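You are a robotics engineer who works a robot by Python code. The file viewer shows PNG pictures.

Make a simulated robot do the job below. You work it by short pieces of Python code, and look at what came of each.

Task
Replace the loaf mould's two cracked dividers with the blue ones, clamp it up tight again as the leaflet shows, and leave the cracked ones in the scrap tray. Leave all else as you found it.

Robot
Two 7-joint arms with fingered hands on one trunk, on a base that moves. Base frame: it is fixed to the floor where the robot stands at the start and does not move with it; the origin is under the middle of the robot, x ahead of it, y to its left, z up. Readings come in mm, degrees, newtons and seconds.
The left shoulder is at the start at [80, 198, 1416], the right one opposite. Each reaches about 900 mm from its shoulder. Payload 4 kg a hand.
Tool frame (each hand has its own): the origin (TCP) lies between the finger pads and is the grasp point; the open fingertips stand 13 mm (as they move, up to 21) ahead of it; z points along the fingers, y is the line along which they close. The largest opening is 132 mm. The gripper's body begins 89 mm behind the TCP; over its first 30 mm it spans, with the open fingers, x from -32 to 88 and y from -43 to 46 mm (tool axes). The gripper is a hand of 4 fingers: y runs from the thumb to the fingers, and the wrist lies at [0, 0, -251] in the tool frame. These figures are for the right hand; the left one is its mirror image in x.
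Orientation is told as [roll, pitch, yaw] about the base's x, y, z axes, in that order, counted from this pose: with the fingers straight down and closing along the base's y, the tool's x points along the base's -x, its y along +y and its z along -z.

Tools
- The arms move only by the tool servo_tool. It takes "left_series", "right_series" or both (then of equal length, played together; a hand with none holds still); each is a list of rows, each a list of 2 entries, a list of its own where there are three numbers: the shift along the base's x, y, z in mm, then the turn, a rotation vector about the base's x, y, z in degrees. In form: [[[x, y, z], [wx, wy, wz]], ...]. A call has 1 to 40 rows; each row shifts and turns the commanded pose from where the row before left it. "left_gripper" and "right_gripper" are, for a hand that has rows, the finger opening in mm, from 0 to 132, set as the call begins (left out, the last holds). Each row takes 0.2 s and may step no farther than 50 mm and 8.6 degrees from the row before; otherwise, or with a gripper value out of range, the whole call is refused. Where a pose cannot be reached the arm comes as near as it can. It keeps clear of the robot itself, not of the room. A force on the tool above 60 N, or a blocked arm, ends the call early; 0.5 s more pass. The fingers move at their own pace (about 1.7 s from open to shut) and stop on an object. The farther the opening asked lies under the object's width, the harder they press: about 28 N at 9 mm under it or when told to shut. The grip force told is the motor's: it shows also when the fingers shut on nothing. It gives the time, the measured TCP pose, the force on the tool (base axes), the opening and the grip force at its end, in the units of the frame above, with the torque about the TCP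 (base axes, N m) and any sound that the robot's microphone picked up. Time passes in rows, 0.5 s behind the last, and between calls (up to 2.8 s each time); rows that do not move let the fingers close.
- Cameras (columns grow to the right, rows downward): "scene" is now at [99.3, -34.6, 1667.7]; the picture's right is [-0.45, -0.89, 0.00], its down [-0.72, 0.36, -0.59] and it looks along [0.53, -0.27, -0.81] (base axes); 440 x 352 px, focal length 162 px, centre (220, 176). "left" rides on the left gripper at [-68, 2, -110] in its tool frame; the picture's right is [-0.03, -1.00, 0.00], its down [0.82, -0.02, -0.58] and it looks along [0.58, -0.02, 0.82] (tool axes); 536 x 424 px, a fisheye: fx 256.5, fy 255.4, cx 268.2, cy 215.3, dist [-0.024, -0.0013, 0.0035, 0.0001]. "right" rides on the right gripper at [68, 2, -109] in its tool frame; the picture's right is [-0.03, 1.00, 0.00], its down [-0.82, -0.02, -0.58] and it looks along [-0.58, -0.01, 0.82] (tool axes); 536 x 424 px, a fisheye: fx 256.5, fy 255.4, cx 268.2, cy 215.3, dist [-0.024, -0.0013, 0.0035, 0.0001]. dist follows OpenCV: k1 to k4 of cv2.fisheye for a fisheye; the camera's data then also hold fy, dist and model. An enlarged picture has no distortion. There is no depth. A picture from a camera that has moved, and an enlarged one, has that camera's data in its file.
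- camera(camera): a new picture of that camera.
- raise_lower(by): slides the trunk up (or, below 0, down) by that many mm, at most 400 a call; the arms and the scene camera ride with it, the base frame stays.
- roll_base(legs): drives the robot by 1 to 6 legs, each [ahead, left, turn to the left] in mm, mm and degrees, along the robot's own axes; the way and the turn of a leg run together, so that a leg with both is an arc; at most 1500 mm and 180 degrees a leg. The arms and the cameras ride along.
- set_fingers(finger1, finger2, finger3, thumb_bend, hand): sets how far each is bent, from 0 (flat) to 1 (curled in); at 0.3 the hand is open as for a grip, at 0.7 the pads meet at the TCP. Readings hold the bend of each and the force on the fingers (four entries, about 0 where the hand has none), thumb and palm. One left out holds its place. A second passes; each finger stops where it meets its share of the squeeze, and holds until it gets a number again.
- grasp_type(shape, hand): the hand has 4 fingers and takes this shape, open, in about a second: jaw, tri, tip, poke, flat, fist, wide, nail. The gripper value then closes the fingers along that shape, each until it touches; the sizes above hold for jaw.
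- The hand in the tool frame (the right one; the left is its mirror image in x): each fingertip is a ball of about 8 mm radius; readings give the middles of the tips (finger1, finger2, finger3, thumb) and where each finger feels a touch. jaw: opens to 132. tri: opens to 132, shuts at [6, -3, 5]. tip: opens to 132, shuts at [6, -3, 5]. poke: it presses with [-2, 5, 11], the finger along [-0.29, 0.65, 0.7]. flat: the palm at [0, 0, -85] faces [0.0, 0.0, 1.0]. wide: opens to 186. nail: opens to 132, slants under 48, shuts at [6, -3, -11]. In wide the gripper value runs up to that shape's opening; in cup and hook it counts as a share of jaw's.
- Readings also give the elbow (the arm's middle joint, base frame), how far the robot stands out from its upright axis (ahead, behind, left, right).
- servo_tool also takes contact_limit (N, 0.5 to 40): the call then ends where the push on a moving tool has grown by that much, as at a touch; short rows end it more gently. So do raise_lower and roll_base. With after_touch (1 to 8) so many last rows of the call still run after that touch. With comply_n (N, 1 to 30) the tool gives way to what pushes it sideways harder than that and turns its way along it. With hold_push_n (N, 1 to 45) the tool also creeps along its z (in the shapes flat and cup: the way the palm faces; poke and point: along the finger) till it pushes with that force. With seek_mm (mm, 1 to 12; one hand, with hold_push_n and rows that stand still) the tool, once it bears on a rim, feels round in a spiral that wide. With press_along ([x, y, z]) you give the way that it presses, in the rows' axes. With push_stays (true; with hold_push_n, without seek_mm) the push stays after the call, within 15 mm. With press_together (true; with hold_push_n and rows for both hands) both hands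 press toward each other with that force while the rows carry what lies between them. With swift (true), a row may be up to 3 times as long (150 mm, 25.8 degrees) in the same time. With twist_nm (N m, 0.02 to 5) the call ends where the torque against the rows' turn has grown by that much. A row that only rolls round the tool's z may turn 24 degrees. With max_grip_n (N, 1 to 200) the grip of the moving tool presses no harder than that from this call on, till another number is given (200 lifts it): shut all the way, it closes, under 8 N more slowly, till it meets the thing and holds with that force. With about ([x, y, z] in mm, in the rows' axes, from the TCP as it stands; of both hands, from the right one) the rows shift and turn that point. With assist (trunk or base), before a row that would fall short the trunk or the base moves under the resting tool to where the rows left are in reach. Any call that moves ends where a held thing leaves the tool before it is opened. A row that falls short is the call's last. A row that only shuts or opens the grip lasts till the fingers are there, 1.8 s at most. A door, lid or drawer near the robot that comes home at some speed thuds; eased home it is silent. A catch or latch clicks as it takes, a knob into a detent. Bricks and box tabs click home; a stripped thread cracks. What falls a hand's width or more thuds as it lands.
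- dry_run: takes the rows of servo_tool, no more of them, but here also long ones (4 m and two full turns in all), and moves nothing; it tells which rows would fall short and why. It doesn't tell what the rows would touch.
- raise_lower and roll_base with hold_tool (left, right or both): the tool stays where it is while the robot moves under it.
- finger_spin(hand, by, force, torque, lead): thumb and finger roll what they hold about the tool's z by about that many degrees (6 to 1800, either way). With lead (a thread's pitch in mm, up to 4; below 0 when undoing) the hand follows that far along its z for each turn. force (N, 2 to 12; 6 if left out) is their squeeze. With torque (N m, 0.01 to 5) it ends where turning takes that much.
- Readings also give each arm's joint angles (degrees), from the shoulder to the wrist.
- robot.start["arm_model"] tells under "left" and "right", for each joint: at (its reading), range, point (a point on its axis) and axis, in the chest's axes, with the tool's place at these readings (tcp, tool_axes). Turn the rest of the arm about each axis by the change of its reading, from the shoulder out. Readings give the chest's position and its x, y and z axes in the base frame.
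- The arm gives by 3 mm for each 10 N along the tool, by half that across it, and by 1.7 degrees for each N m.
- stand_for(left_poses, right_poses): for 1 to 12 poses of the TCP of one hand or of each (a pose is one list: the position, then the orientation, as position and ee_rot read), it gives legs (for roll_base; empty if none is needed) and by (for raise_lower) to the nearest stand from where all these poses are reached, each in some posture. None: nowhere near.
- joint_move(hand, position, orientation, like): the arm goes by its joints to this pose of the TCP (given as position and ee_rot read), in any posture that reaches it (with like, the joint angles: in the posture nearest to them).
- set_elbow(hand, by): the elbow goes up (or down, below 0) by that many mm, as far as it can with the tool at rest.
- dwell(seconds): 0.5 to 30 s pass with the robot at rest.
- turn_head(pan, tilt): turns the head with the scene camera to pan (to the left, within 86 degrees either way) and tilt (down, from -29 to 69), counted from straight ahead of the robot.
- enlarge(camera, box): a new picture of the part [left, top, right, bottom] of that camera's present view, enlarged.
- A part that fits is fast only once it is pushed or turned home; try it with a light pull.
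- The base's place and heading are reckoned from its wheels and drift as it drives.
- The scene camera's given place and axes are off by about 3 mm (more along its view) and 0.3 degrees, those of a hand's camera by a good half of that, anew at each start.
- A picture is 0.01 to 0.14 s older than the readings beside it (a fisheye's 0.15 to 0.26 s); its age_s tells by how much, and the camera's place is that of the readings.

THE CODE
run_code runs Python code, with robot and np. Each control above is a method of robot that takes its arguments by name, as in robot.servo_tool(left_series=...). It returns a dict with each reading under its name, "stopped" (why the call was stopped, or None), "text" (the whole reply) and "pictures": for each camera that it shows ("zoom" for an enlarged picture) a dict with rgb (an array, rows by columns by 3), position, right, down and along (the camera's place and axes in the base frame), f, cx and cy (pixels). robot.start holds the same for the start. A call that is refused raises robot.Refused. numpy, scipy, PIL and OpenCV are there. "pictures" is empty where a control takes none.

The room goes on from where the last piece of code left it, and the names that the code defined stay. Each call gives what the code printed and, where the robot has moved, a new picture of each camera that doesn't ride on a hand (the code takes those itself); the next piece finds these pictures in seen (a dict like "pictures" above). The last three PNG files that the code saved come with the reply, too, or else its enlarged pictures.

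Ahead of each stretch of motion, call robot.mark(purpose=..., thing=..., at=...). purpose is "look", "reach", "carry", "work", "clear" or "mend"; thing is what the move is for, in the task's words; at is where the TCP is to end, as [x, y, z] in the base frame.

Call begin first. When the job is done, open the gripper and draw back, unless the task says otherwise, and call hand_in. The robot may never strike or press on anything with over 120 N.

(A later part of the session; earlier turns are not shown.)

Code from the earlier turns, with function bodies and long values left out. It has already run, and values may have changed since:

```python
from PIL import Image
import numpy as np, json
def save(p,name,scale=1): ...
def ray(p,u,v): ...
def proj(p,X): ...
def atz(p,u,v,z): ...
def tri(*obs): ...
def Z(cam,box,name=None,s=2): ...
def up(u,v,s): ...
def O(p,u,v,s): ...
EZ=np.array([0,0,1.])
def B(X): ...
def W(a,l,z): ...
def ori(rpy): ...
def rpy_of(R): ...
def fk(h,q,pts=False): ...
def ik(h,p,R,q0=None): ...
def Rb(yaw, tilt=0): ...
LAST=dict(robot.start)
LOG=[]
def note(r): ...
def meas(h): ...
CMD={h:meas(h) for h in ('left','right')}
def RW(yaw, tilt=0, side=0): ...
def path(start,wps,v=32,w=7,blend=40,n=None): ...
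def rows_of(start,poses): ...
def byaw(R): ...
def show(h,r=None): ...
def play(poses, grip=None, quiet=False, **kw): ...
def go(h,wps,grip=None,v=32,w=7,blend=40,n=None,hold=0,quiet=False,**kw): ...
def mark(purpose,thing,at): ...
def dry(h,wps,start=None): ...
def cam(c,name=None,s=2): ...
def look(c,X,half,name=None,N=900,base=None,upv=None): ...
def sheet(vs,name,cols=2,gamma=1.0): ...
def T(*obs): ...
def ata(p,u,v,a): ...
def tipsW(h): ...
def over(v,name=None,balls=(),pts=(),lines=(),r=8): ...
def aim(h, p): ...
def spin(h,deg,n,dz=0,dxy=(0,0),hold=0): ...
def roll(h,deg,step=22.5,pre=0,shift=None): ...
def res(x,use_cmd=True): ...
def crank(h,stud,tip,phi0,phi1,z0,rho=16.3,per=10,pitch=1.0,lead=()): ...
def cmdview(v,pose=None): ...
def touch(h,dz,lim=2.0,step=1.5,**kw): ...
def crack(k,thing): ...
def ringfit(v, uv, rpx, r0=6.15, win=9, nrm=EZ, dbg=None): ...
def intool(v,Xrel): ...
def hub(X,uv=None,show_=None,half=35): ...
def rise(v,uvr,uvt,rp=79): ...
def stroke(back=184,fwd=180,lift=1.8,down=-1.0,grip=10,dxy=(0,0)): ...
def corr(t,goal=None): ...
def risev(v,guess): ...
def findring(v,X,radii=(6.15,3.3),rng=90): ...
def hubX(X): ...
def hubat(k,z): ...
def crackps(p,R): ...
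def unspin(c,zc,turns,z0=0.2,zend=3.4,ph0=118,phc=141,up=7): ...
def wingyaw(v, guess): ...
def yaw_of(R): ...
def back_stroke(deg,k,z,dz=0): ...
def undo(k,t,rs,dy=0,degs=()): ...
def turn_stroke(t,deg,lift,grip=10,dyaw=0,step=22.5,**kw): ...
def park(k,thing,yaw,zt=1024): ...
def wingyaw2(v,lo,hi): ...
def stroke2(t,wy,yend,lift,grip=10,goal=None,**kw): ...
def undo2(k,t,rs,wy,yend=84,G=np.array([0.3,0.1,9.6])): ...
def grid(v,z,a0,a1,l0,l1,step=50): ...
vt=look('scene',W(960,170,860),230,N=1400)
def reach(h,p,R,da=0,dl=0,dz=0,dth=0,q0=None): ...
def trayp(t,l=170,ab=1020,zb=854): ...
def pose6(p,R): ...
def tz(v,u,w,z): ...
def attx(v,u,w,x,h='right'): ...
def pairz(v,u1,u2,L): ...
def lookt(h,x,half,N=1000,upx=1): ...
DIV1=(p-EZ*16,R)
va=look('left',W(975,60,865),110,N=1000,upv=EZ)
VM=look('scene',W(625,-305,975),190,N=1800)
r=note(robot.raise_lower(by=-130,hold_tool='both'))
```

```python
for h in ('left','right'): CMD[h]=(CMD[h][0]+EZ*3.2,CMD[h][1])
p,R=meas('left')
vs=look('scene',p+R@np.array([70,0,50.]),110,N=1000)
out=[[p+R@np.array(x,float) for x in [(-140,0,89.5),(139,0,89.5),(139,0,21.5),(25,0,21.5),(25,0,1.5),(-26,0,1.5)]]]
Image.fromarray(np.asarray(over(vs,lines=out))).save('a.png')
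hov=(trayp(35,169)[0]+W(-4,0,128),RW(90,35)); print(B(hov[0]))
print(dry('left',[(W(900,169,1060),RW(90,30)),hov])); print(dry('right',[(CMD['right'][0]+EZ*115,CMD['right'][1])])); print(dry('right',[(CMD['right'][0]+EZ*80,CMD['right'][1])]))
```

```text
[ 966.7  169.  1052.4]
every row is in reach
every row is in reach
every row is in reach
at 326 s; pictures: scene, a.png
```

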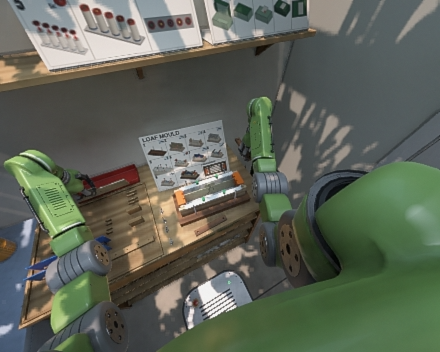

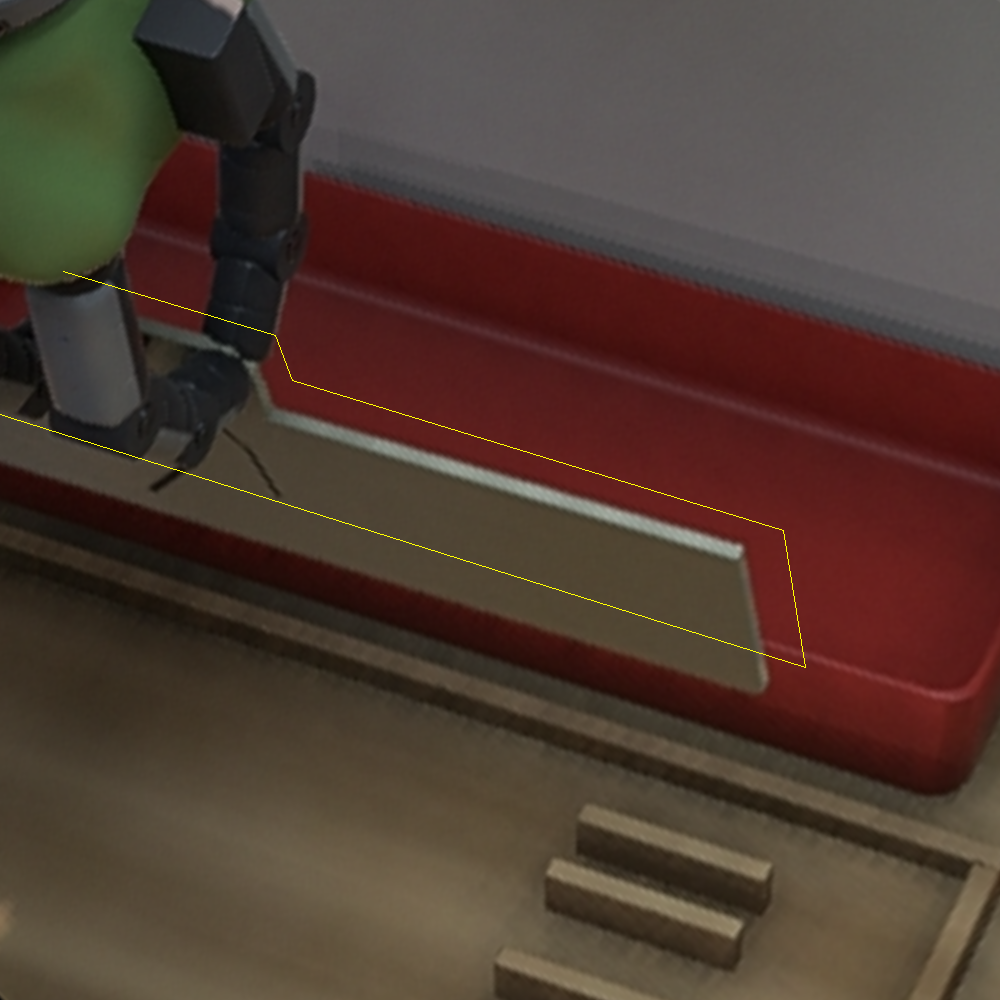

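```python
def trayp(t,l=169,ab=1019,zb=853,H=92): return (W(ab-H*np.sin(np.radians(t)),l,zb+H*np.cos(np.radians(t))),RW(90,t))
hov=(trayp(35)[0]+EZ*125,RW(90,35))
pl=path(CMD['left'],[hov],v=28,w=4); pr=path(CMD['right'],[(CMD['right'][0]+EZ*105,CMD['right'][1])],n=len(pl))
r=play({'left':pl,'right':pr}); assert not r['stopped']; print(r['left_joint angles'],r['right_joint angles'])
def trunk(by,**kw):
    z0={h:meas(h)[0][2] for h in CMD}; c0=LAST['chest position'][2]
    r=note(robot.raise_lower(by=by,**kw)); LOG.append(r)
    dz=by if not r['stopped'] else np.mean([meas(h)[0][2]-z0[h] for h in CMD])
    for h in CMD: CMD[h]=(CMD[h][0]+EZ*dz,CMD[h][1]); show(h,r)
    print('chest',r['chest position'][2]-c0,r['trunk travel left (down, up)']); return r
r=trunk(-100)
p,R=meas('left')
va=look('left',W(990,70,870),100,N=1000,upv=EZ); vs=look('scene',W(975,169,880),190,N=1000); sheet([va,vs],'a.png',2,0.7)
```

```text
left: t=328.0 B=[ 968.1  167.6 1054.4] rpy=[-34.9  -0.3  89.9] d=[ 1.8 -1.4  1. ] F=[-0.6  0.8 -0.5] M=[0.05, -0.02, 0.03] w=0.5 g=24.0 ff=[22.0, 20.5, 20.4, 0.0, 21.7, 0.0]
right: t=328.0 B=[ 678.7 -549.5 1133.7] rpy=[ 0.1  0.1 -4.9] d=[-1.3  2.5  0.5] F=[-0.2  0.6  0.5] M=[0.0, 0.04, 0.01] w=20.9 g=20.3 ff=[18.8, 18.3, 16.9, 0.1, 20.2, 0.0]
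[9.3, 54.2, 10.3, 36.7, 163.2, 78.7, -32.1] [26.0, 21.9, 78.2, 16.2, 112.5, 156.7, 1.0]
left: t=329.8 B=[968.3 167.5 955.8] rpy=[-34.8  -0.3  89.9] d=[ 2.1 -1.5  2.4] F=[ 0.5  0.  -2.1] M=[-0.01, 0.02, -0.01] w=0.5 g=24.4 ff=[22.1, 20.5, 20.5, 0.0, 21.7, 0.1]
right: t=329.8 B=[ 677.8 -549.9 1034.7] rpy=[ 0.1  0.1 -4.9] d=[-2.2  2.1  1.5] F=[0.2 0.1 0.1] M=[0.01, 0.05, -0.01] w=20.9 g=19.9 ff=[18.9, 18.2, 16.9, 0.1, 20.1, 0.0]
chest -98.79999999999995 [-686.0, 154.0]
at 330 s; pictures: scene, a.png
```

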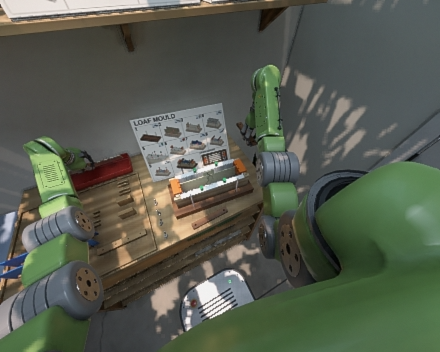

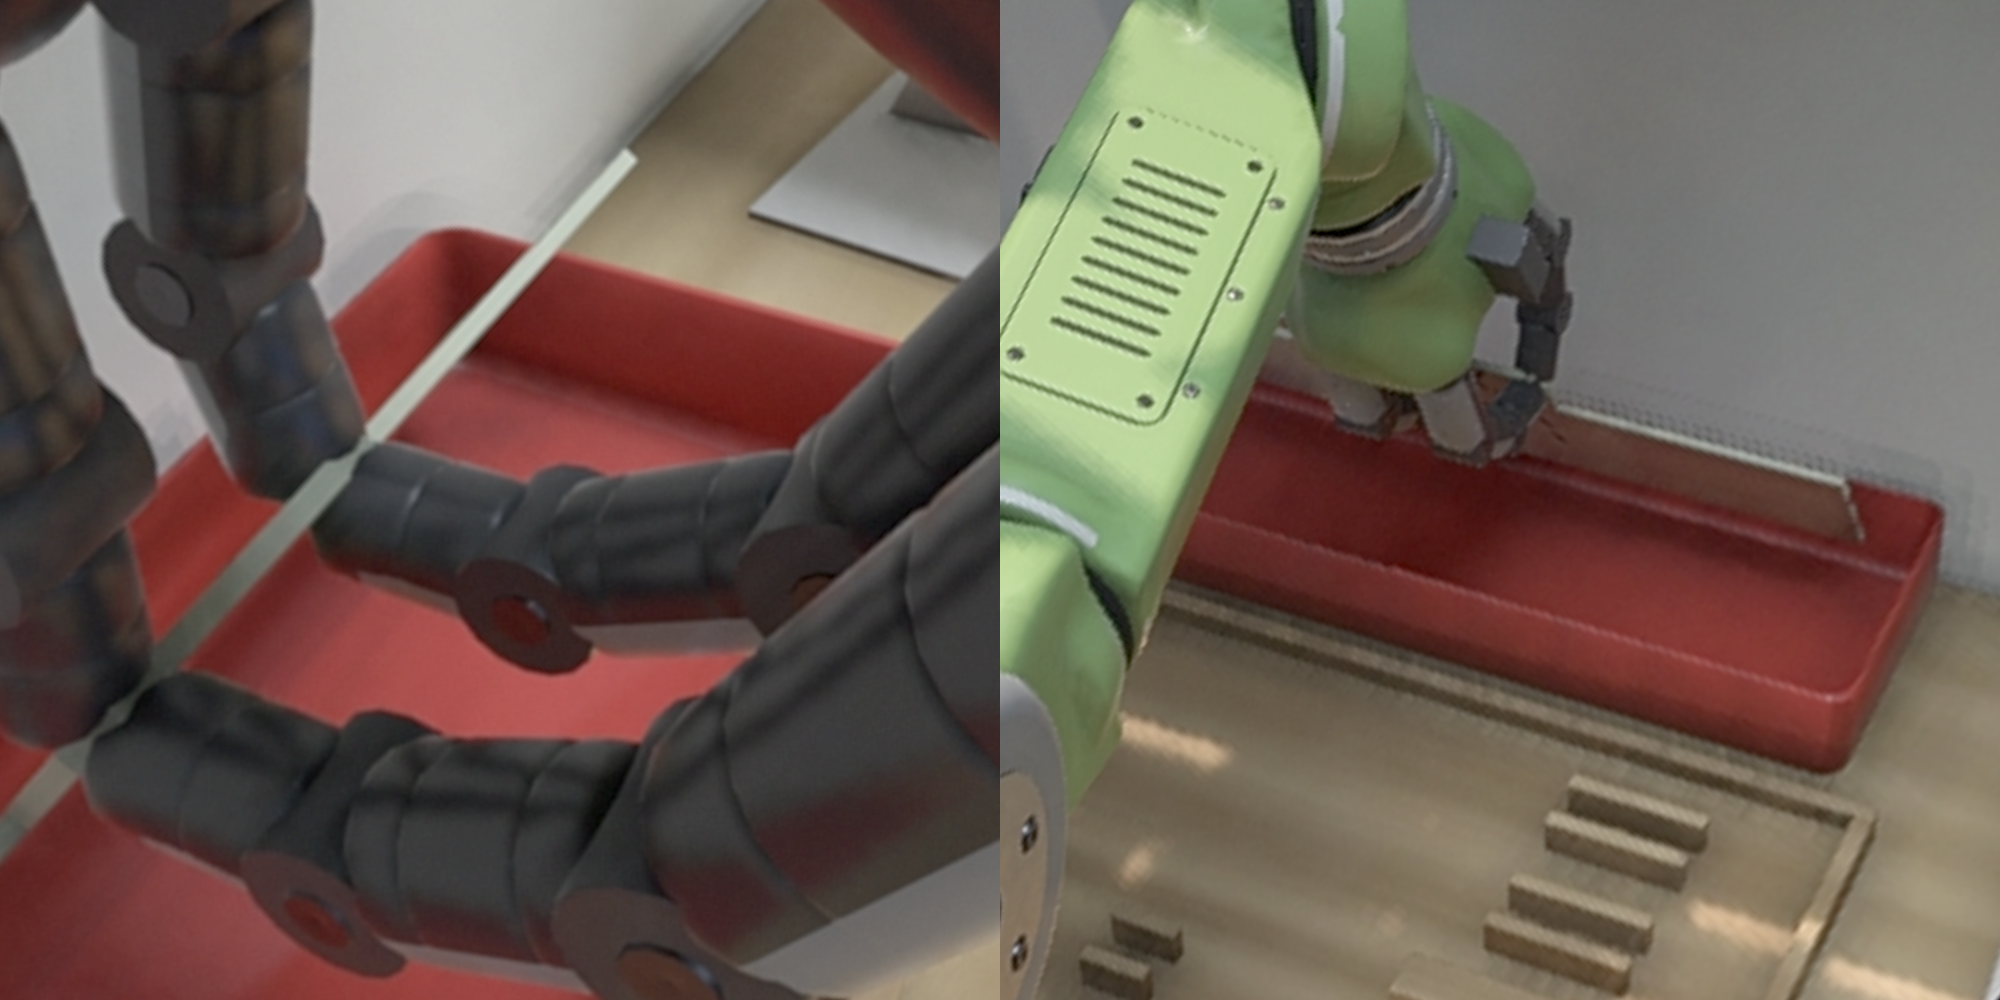

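```python
r=trunk(-28,contact_limit=2.5)
mark('clear','cracked divider (near)',hov[0])
r=play({'left':[CMD['left']]*4},{'left':60})
print([l for l in r['text'].split('\n') if 'sound' in l or 'heard' in l])
va=look('left',W(985,100,860),100,N=1000,upv=EZ); vs=look('scene',W(975,169,880),190,N=1000); sheet([va,vs],'a.png',2,0.7)
```

```text
left: t=332.1 B=[968.7 168.3 930.7] rpy=[-34.8  -0.3  89.9] d=[ 2.5 -0.7  1.2] F=[-1.3  0.6 -0.6] M=[0.0, 0.02, -0.01] w=0.6 g=24.1 ff=[22.1, 20.6, 20.9, 0.0, 21.8, 0.0] STOP:the force on the tool changed by as much as was asked; the commanded pose is now the measured one
right: t=332.1 B=[ 679.3 -548.9 1012. ] rpy=[-0.   0.1 -4.9] d=[-0.7  3.1  2.7] F=[ 0.1  0.  -1.1] M=[-0.04, 0.01, 0.02] w=20.9 g=20.2 ff=[18.9, 18.2, 16.9, 0.0, 20.0, 0.1] STOP:the force on the tool changed by as much as was asked; the commanded pose is now the measured one
chest -26.299999999999955 [-664.0, 176.0]
left: t=334.4 B=[968.6 168.1 930.8] rpy=[-34.8  -0.3  89.9] d=[ 2.4 -0.9  1.3] F=[0.1 0.1 0.6] M=[-0.01, -0.03, 0.0] w=59.9 g=0.0 ff=[0.1, 0.1, 0.0, 0.0, 0.0, 0.1]
[]
at 334 s; pictures: scene, a.png
```

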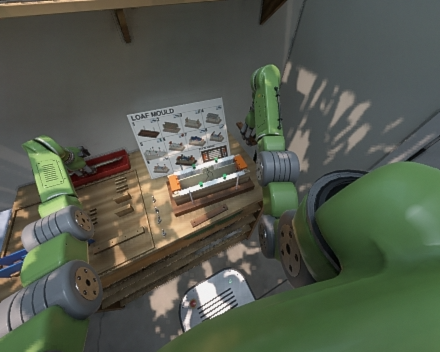

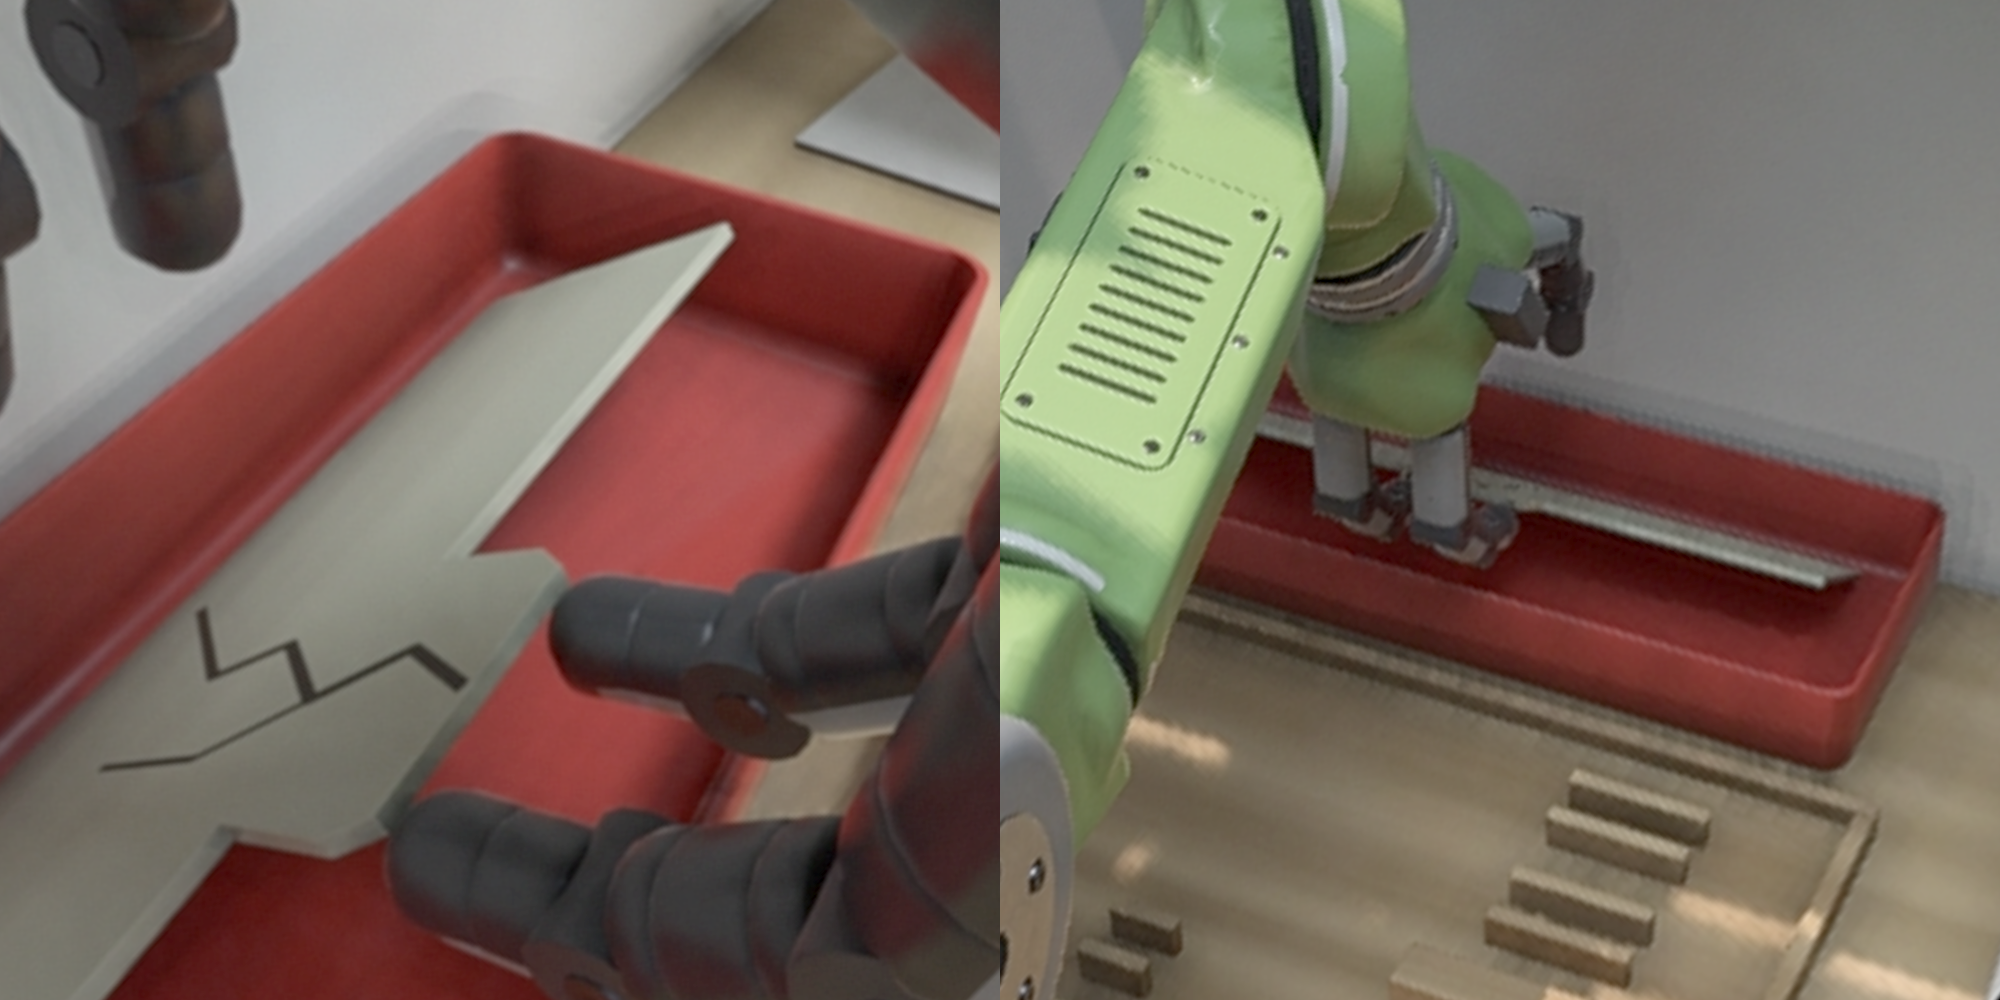

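```python
for h in CMD: CMD[h]=(meas(h)[0],CMD[h][1])
p,R=CMD['left']
r=play({'left':[(p+W(-d,0,d*0.35),R) for d in (5,11,18,24)]})
print([l for l in r['text'].split('\n') if 'sound' in l or 'heard' in l])
va=look('left',W(975,120,855),110,N=1000,upv=EZ); save(va,'a.png')
print(LAST['left_finger forces'])
```

```text
left: t=335.7 B=[943.8 167.9 939.4] rpy=[-34.8  -0.3  89.9] d=[-0.8 -0.2  0.2] F=[0.8 0.4 1. ] M=[0.02, -0.05, 0.0] w=59.9 g=0.1 ff=[0.1, 0.0, 0.0, 0.1, 0.1, 0.0]
[]
[0.1, 0.0, 0.0, 0.1, 0.1, 0.0]
at 336 s; pictures: scene, a.png
```

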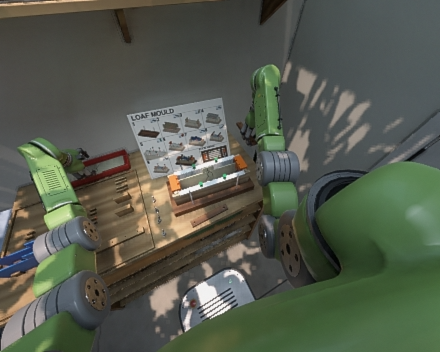

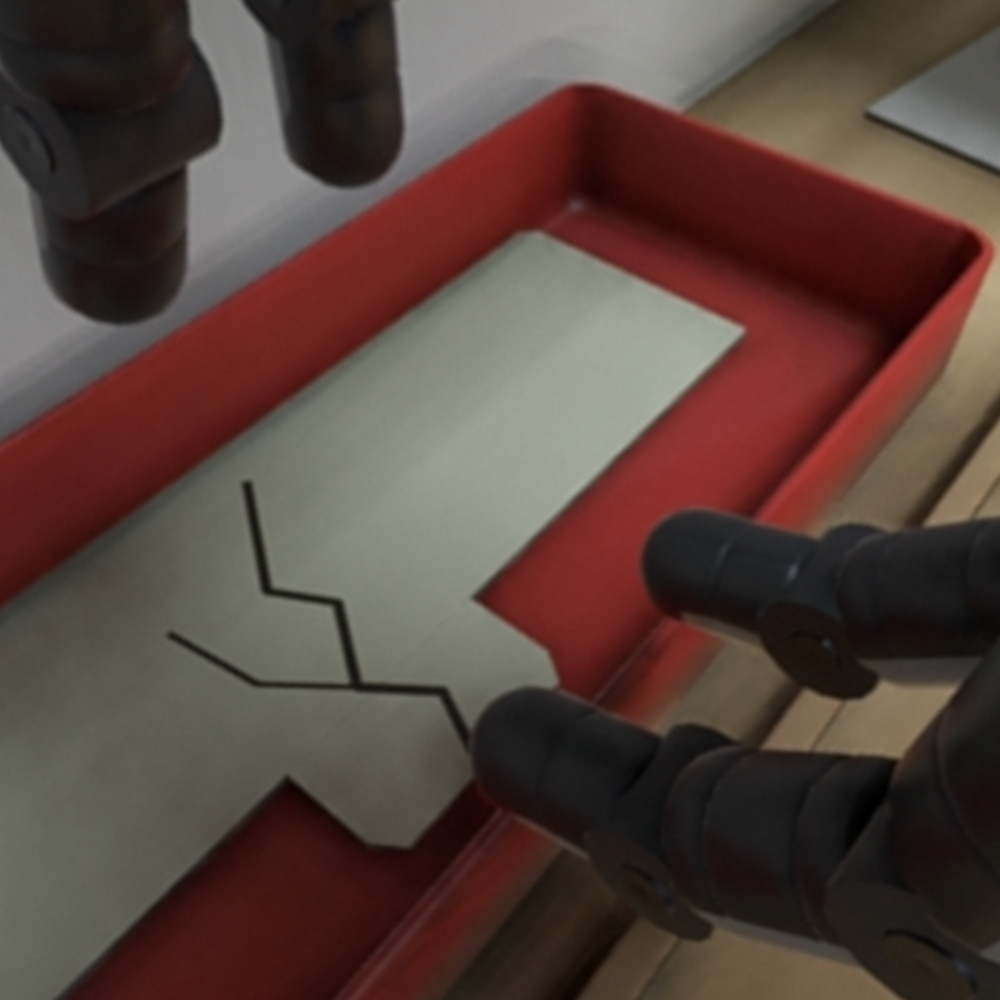

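```python
for nm,u,w in [('topR',745,328),('botR',538,230),('tabbaseR',475,598),('tabbaseL',288,776),('tabtopL',412,848),('tabtopR',558,685),('bot',100,535)]: print(nm,B(atz(va,u,w,855.5)))
print(B(DIV1[0]),yaw_of(DIV1[1]))
u=np.array([np.cos(np.radians(-5.4)),np.sin(np.radians(-5.4))])
TF=np.array([616,-305.5])+25.7*u; print(TF)
go1=[(W(880,150,1000),RW(90,28)),(W(720,-60,1030),RW(88,5)),(W(TF[0]+5,TF[1]+20,1025),RW(84.6)),(W(*TF,984),RW(84.6))]
back=[(W(*TF,1082),RW(84.6)),(W(680,-250,1086),RW(86,5)),(W(725,-100,1080),RW(89,14)),(W(760,60,1060),RW(90,18)),(W(880,169,1000),RW(90,30)),(trayp(35)[0]+EZ*45,RW(90,35)),trayp(35)]
print(dry('left',go1+back))
q=np.array(LAST['left_joint angles']); CH=np.array(LAST['chest position']); CA=np.array(LAST['chest axes'])
for p,R in go1+back:
    q,e=reach('left',p,R,q0=q); print(np.round(B(p)),round(e,1),np.round(q))
```

```text
topR [962.8  36.  855.5]
botR [1029.8   36.1  855.5]
tabbaseR [961.9 143.8 855.5]
tabbaseL [962.7 194.5 855.5]
tabtopL [936.7 190.2 855.5]
tabtopR [936.7 149.2 855.5]
bot [1034.2  182.   855.5]
[ 614.6 -306.7  988.3] 84.39999999999999
[ 641.6 -307.9]
every row is in reach
[ 880.  150. 1000.] 0.0 [  8.  45.  13.  68. 142. 121. -48.]
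[ 720.  -60. 1030.] 0.0 [-15.  20.  78.  23. 110. 157. -55.]
[ 647. -288. 1025.] 0.0 [-40.  39.  57.  19. 114. 155. -31.]
[ 642. -308.  984.] 0.0 [-42.  39.  49.  25. 120. 148. -23.]
[ 642. -308. 1082.] 0.0 [-42.  50.  55.  12. 108. 161. -35.]
[ 680. -250. 1086.] 0.0 [-36.  43.  64.  15. 107. 159. -39.]
[ 725. -100. 1080.] 0.0 [-21.  21.  80.  29. 108. 156. -49.]
[ 760.   60. 1060.] 0.0 [ -1.  14.  76.  41. 119. 149. -59.]
[ 880.  169. 1000.] 0.0 [ 10.  44.  12.  70. 145. 119. -48.]
[966. 169. 973.] 0.0 [  9.  58.   5.  45. 160.  87. -34.]
[966. 169. 928.] 0.0 [  9.  57.   3.  41. 163.  79. -32.]
at 336 s; pictures: scene
```

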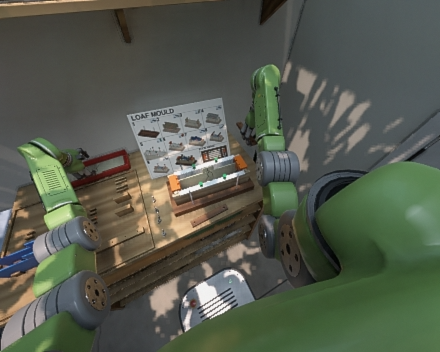

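```python
wps=[(W(890,155,1005),RW(90,28)),(W(715,-60,1040),RW(88,6)),(W(TF[0]+4,TF[1]+12,1036),RW(84.6)),(W(*TF,1006),RW(84.6))]
ps=path(CMD['left'],wps,v=38,w=5,blend=40); ps+=[ps[-1]]*3
d=robot.dry_run(left_series=rows_of(CMD['left'],ps))['text']; print(d[:60],len(ps)); assert d.startswith('every')
mark('reach','cracked divider (far)',W(*TF,984))
r=play({'left':ps},{'left':18}); print(r['left_joint angles'])
v1=lookt('left',(0,0,20),42); v2=look('right',W(630,-400,975),70,N=1000); sheet([v1,v2],'a.png',2,0.8)
```

```text
every row is in reach
left fingertips at the last pose, as n 22
left: t=340.6 B=[ 639.3 -307.7 1006.8] rpy=[ 0.1 -0.1 84.6] d=[-2.3  0.2  0.8] F=[1.  0.3 1. ] M=[-0.03, -0.01, 0.02] w=17.2 g=0.0 ff=[0.0, 0.1, 0.0, 0.1, 0.0, 0.0]
[-41.7, 38.5, 42.5, 35.3, 111.8, 157.2, -31.5]
at 341 s; pictures: scene, a.png
```

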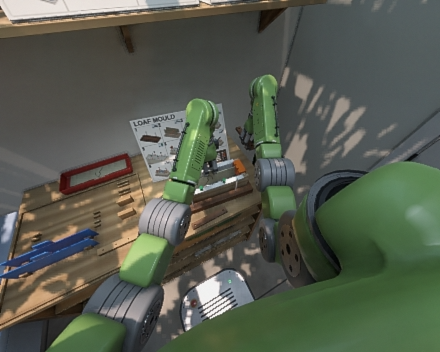

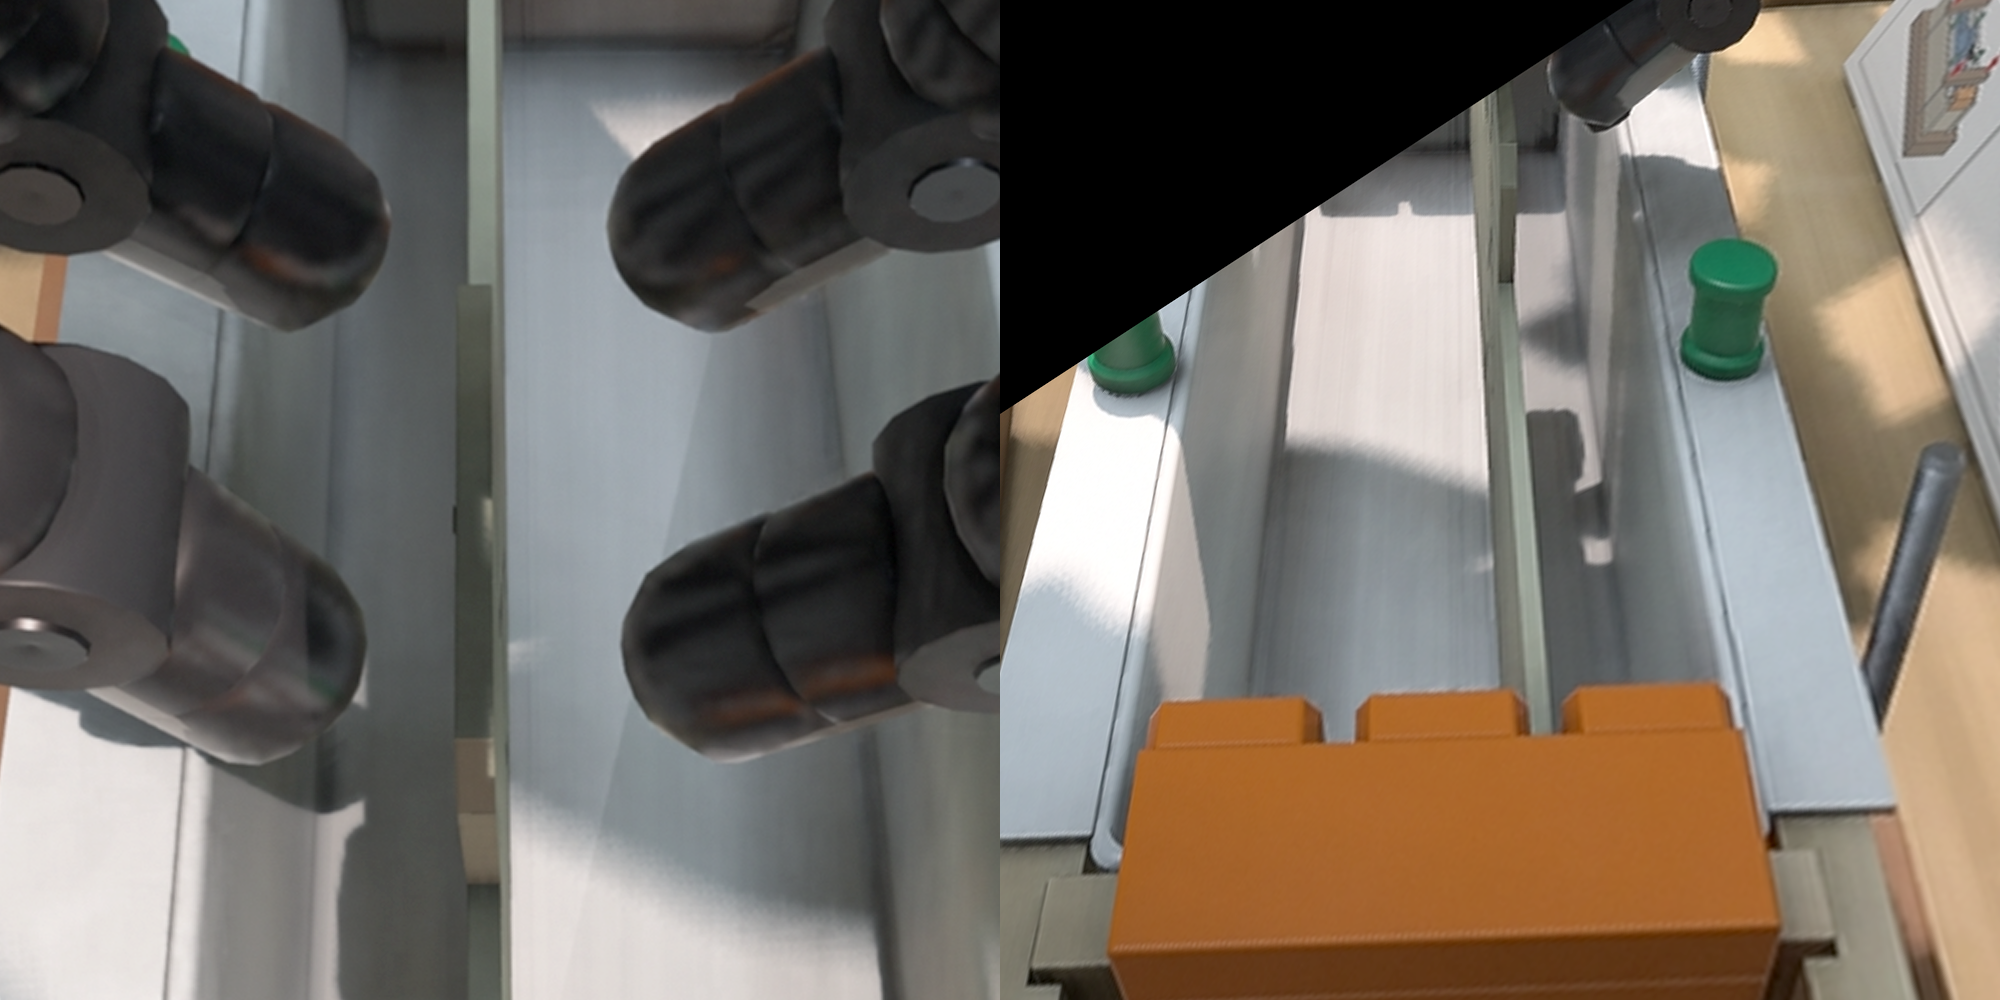

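```python
e1,e2=pairz(v1,(474,738),(473,285),42.0); print(e1,e2)
c=(e1+e2)/2
p,R=CMD['left']; q=p+R@np.array([c[0],c[1]-1.3,c[2]+4.0]); print(B(q))
assert abs(c[0])<5 and 15<c[2]<26
ps=[(p+(q-p)*np.array([min(1,s*2),min(1,s*2),s]),R) for s in (0.25,0.55,0.8,0.95,1,1)]
r=play({'left':ps}); assert not r['stopped'] and max(r['left_finger forces'])<1
r=play({'left':[CMD['left']]*4},{'left':0},max_grip_n=24); print(LAST['left_touch'])
v1=lookt('left',(0,0,0),42); v2=look('right',W(630,-400,975),70,N=1000); sheet([v1,v2],'a.png',2,0.8)
```

```text
[-22.1   0.1  16.4] [19.9 -0.3 16.4]
[ 643.1 -307.   985.6]
left: t=341.9 B=[ 641.9 -306.7  985.8] rpy=[ 0.1 -0.1 84.6] d=[-1.2  0.3  0.2] F=[-0.1 -0.   0.1] M=[0.02, -0.0, -0.01] w=17.2 g=0.0 ff=[0.0, 0.0, 0.0, 0.0, 0.0, 0.0]
left: t=343.7 B=[ 642.  -306.5  985.7] rpy=[ 0.2 -0.1 84.5] d=[-1.1  0.5  0.1] F=[1.2 0.4 0.3] M=[-0.03, 0.01, -0.05] w=0.0 g=23.9 ff=[22.1, 21.7, 20.9, 0.0, 22.7, 0.0]
[[-18.2, 2.1, 4.2], [17.7, 1.7, 4.7], [17.7, -2.2, 3.6], [-18.2, -0.8, 4.5]]
at 344 s; pictures: scene, a.png
```

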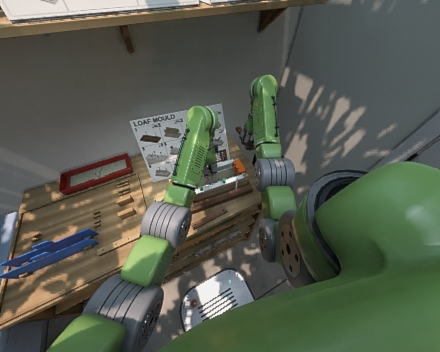

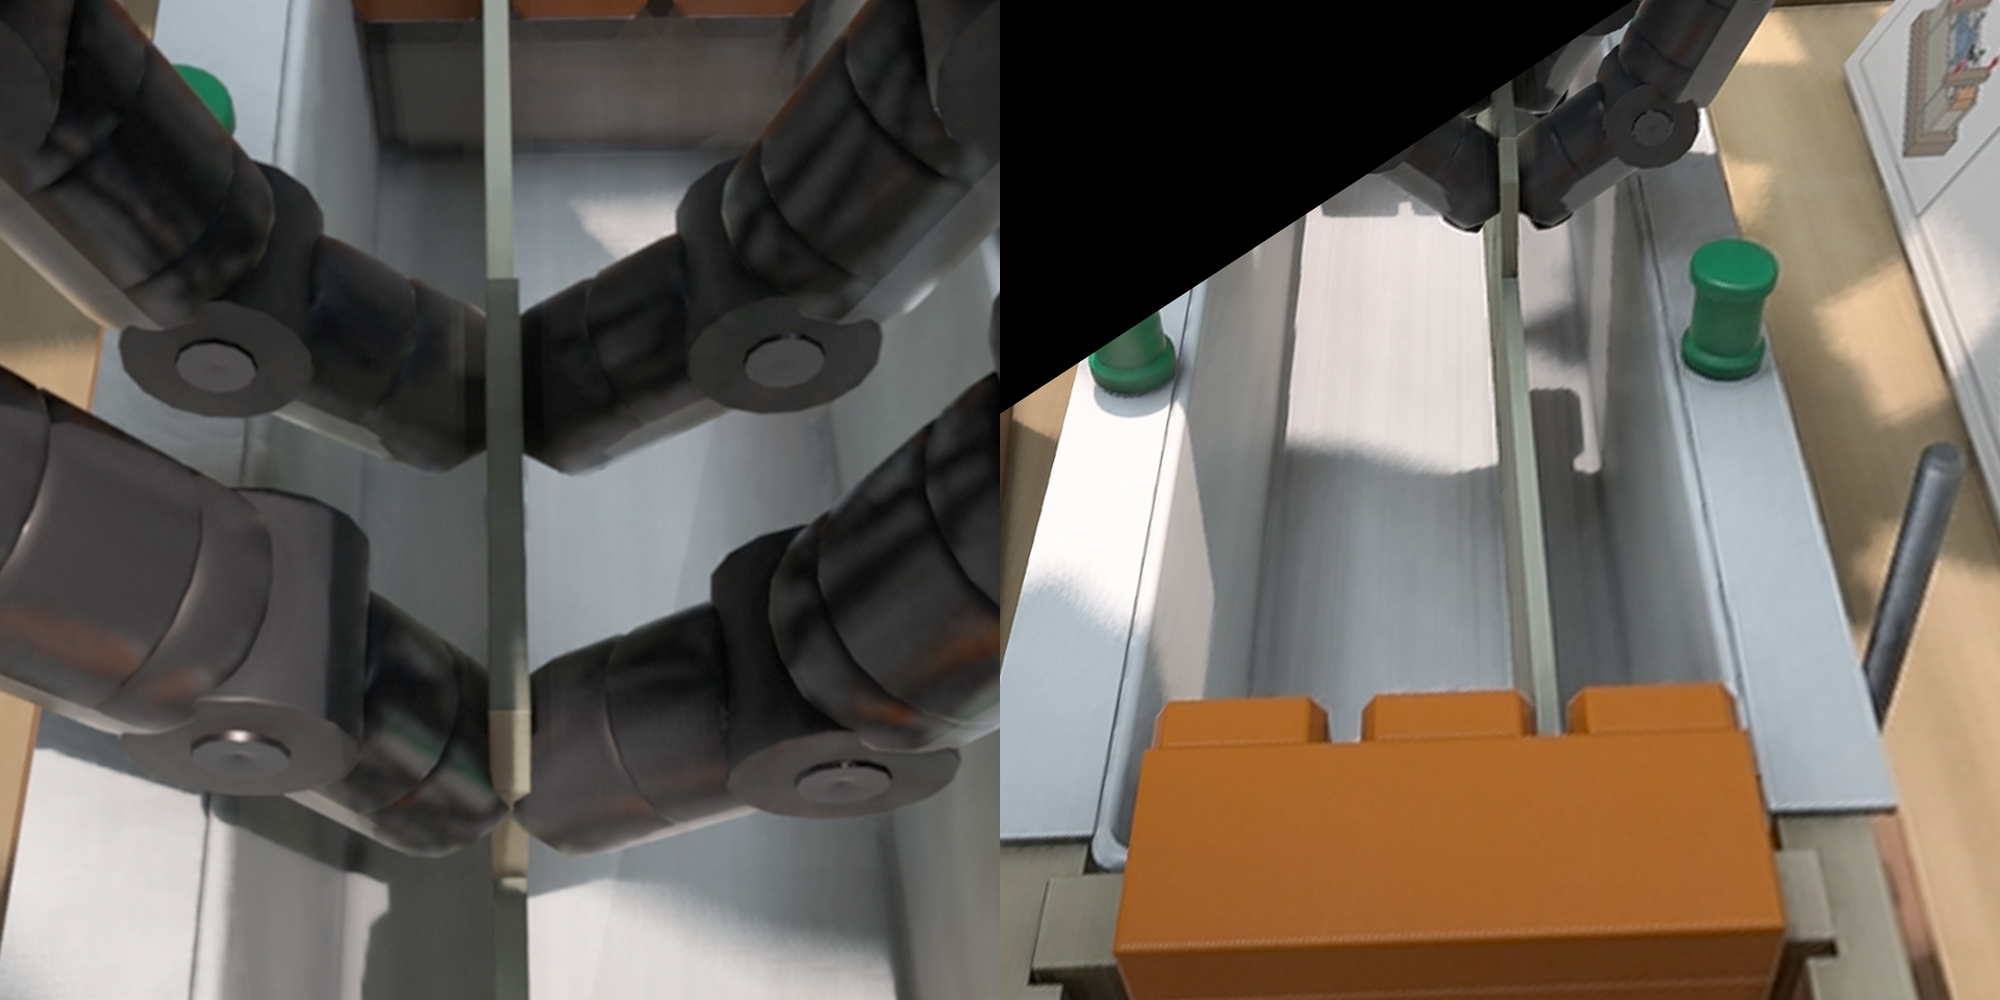

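```python
p,R=CMD['left']; p=p+W(-1.0,0,0); DIV2=(p,R)
mark('carry','cracked divider (far)',trayp(35)[0])
ps=[(p+EZ*d,R) for d in np.linspace(5,70,14)]
r=play({'left':ps},contact_limit=4); print(r['left_joint angles'],[l for l in r['text'].split('\n') if 'reach' in l])
v2=look('right',W(630,-400,995),70,N=1000); vs=look('scene',W(635,-250,990),130,N=1000); sheet([v2,vs],'a.png',2,0.8)
p,R=CMD['left']; b=B(p)
wps=[(W(b[0],b[1],1094),R),(W(680,-250,1097),RW(86,6)),(W(725,-100,1088),RW(89,15)),(W(765,60,1064),RW(90,19)),(W(880,169,1010),RW(90,30)),(trayp(35,ab=1018,H=93)[0]+EZ*55,RW(90,35)),(trayp(35,ab=1018,H=93)[0]+EZ*14,RW(90,35))]
ps=path(CMD['left'],wps,v=28,w=4,blend=16)
d=robot.dry_run(left_series=rows_of(CMD['left'],ps))['text']; print(d[:200],len(ps)); print([np.round(B(x[0])).tolist() for x in ps[:8]])
```

```text
left: t=347.0 B=[ 642.1 -306.1 1057.3] rpy=[ 0.1 -0.2 84.6] d=[0.  0.9 1.7] F=[ 0.2 -0.7 -0.6] M=[-0.02, 0.0, -0.04] w=0.0 g=24.3 ff=[22.5, 21.5, 21.0, 0.1, 22.8, 0.0]
[-41.5, 42.0, 50.8, 24.9, 107.0, 162.6, -36.6] []
every row is in reach
left fingertips at the last pose, as now bent (base frame): [[957.0, -212.0, 937.0], [942.0, -245.0, 936.0], [952.0, -249.0, 945.0], [965.0, -215.0, 944.0]] 28
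[[642.0, -307.0, 1066.0], [643.0, -305.0, 1087.0], [657.0, -285.0, 1095.0], [672.0, -262.0, 1096.0], [684.0, -238.0, 1096.0], [692.0, -211.0, 1095.0], [700.0, -185.0, 1093.0], [707.0, -159.0, 1092.0]]
at 347 s; pictures: scene, a.png
```

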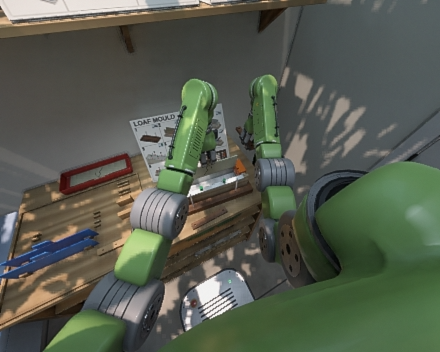

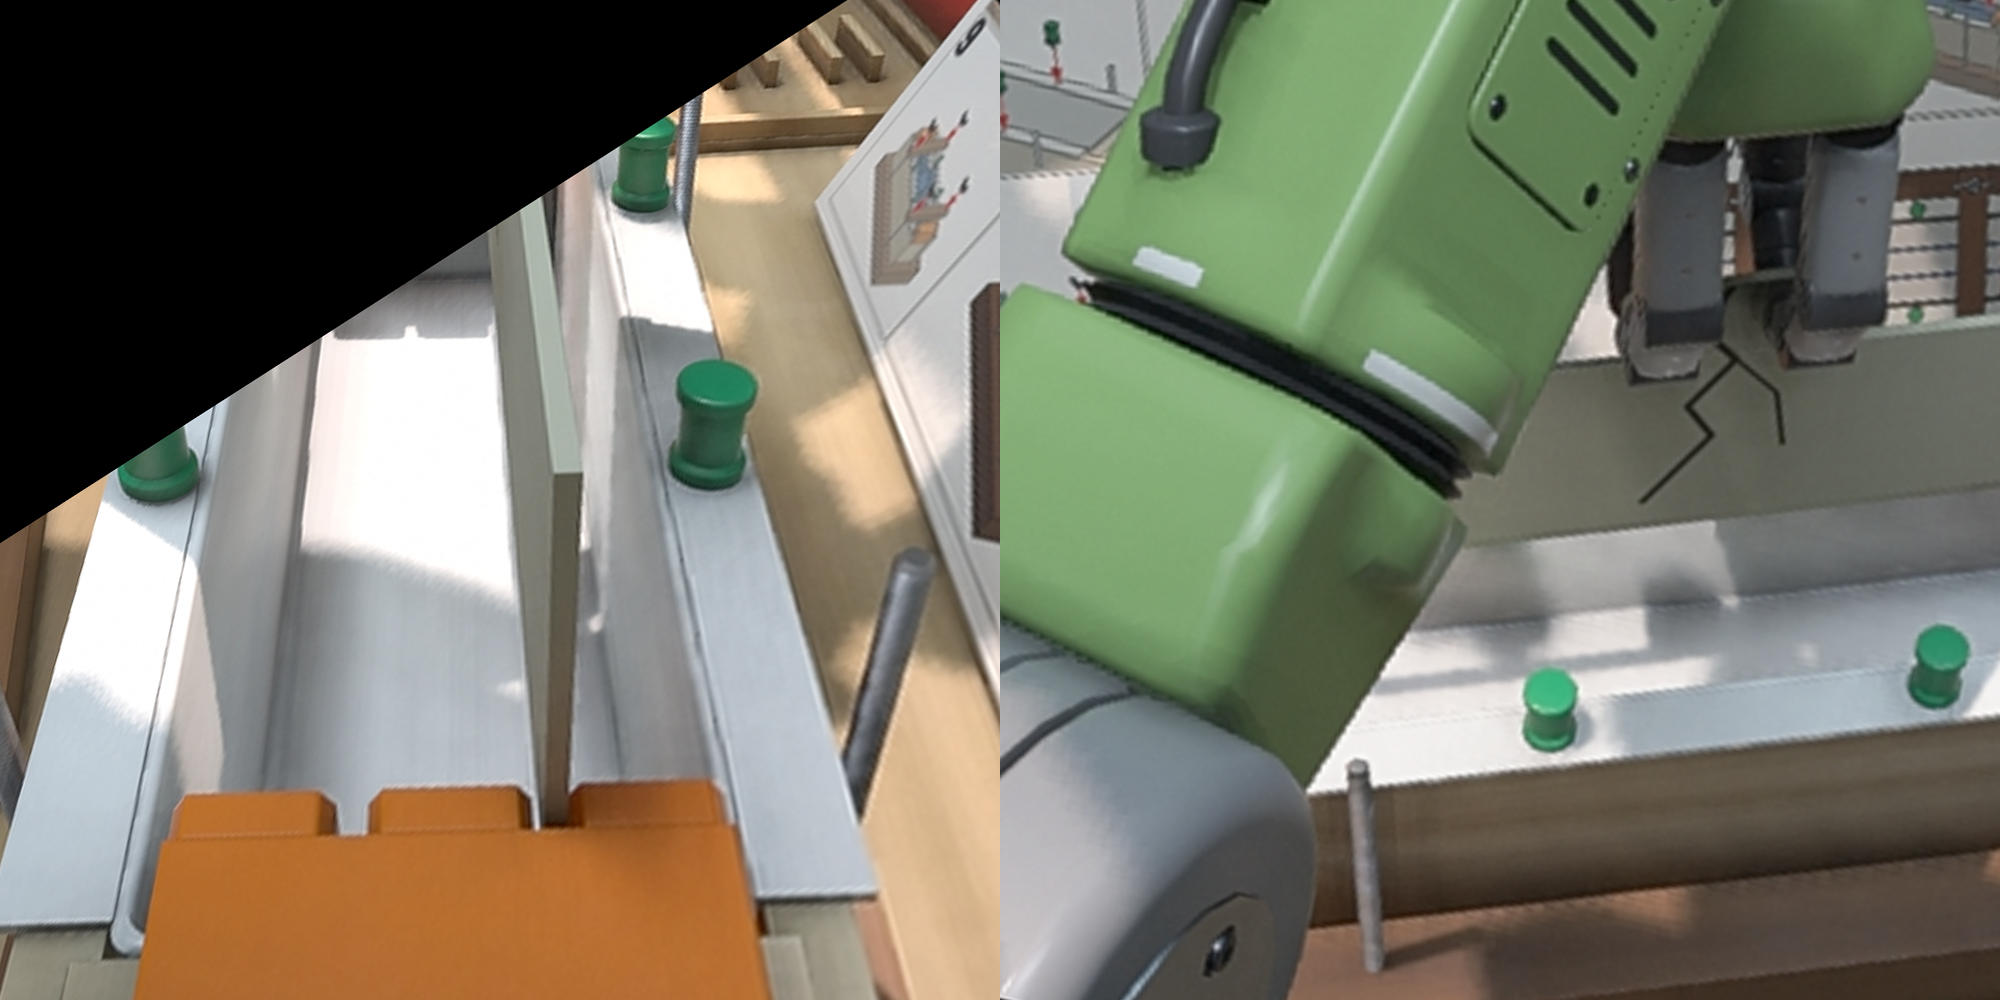

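```python
p,R=CMD['left']; top=(np.array([p[0],p[1],1096.]),R)
ps=[(p+(top[0]-p)*s,R) for s in (0.2,0.45,0.72,0.92,1)]+path(top,wps[1:],v=30,w=4,blend=30)
d=robot.dry_run(left_series=rows_of(CMD['left'],ps))['text']; assert d.startswith('every'),d
r=play({'left':ps}); print(r['left_joint angles'],[l for l in r['text'].split('\n') if 'reach' in l or 'sound' in l])
va=look('left',W(990,70,870),100,N=1000,upv=EZ); vs=look('scene',W(975,169,880),190,N=1000); sheet([va,vs],'a.png',2,0.7)
```

```text
left: t=354.2 B=[963.  170.2 945.4] rpy=[-35.   -0.4  90.1] d=[-1.7  1.2  2.2] F=[ 0.3 -0.3  0.2] M=[-0.0, 0.03, -0.02] w=0.0 g=24.1 ff=[23.8, 21.5, 21.1, 0.0, 23.6, 0.0]
[9.4, 51.1, 14.8, 35.1, 163.0, 78.2, -31.8] []
at 354 s; pictures: scene, a.png
```

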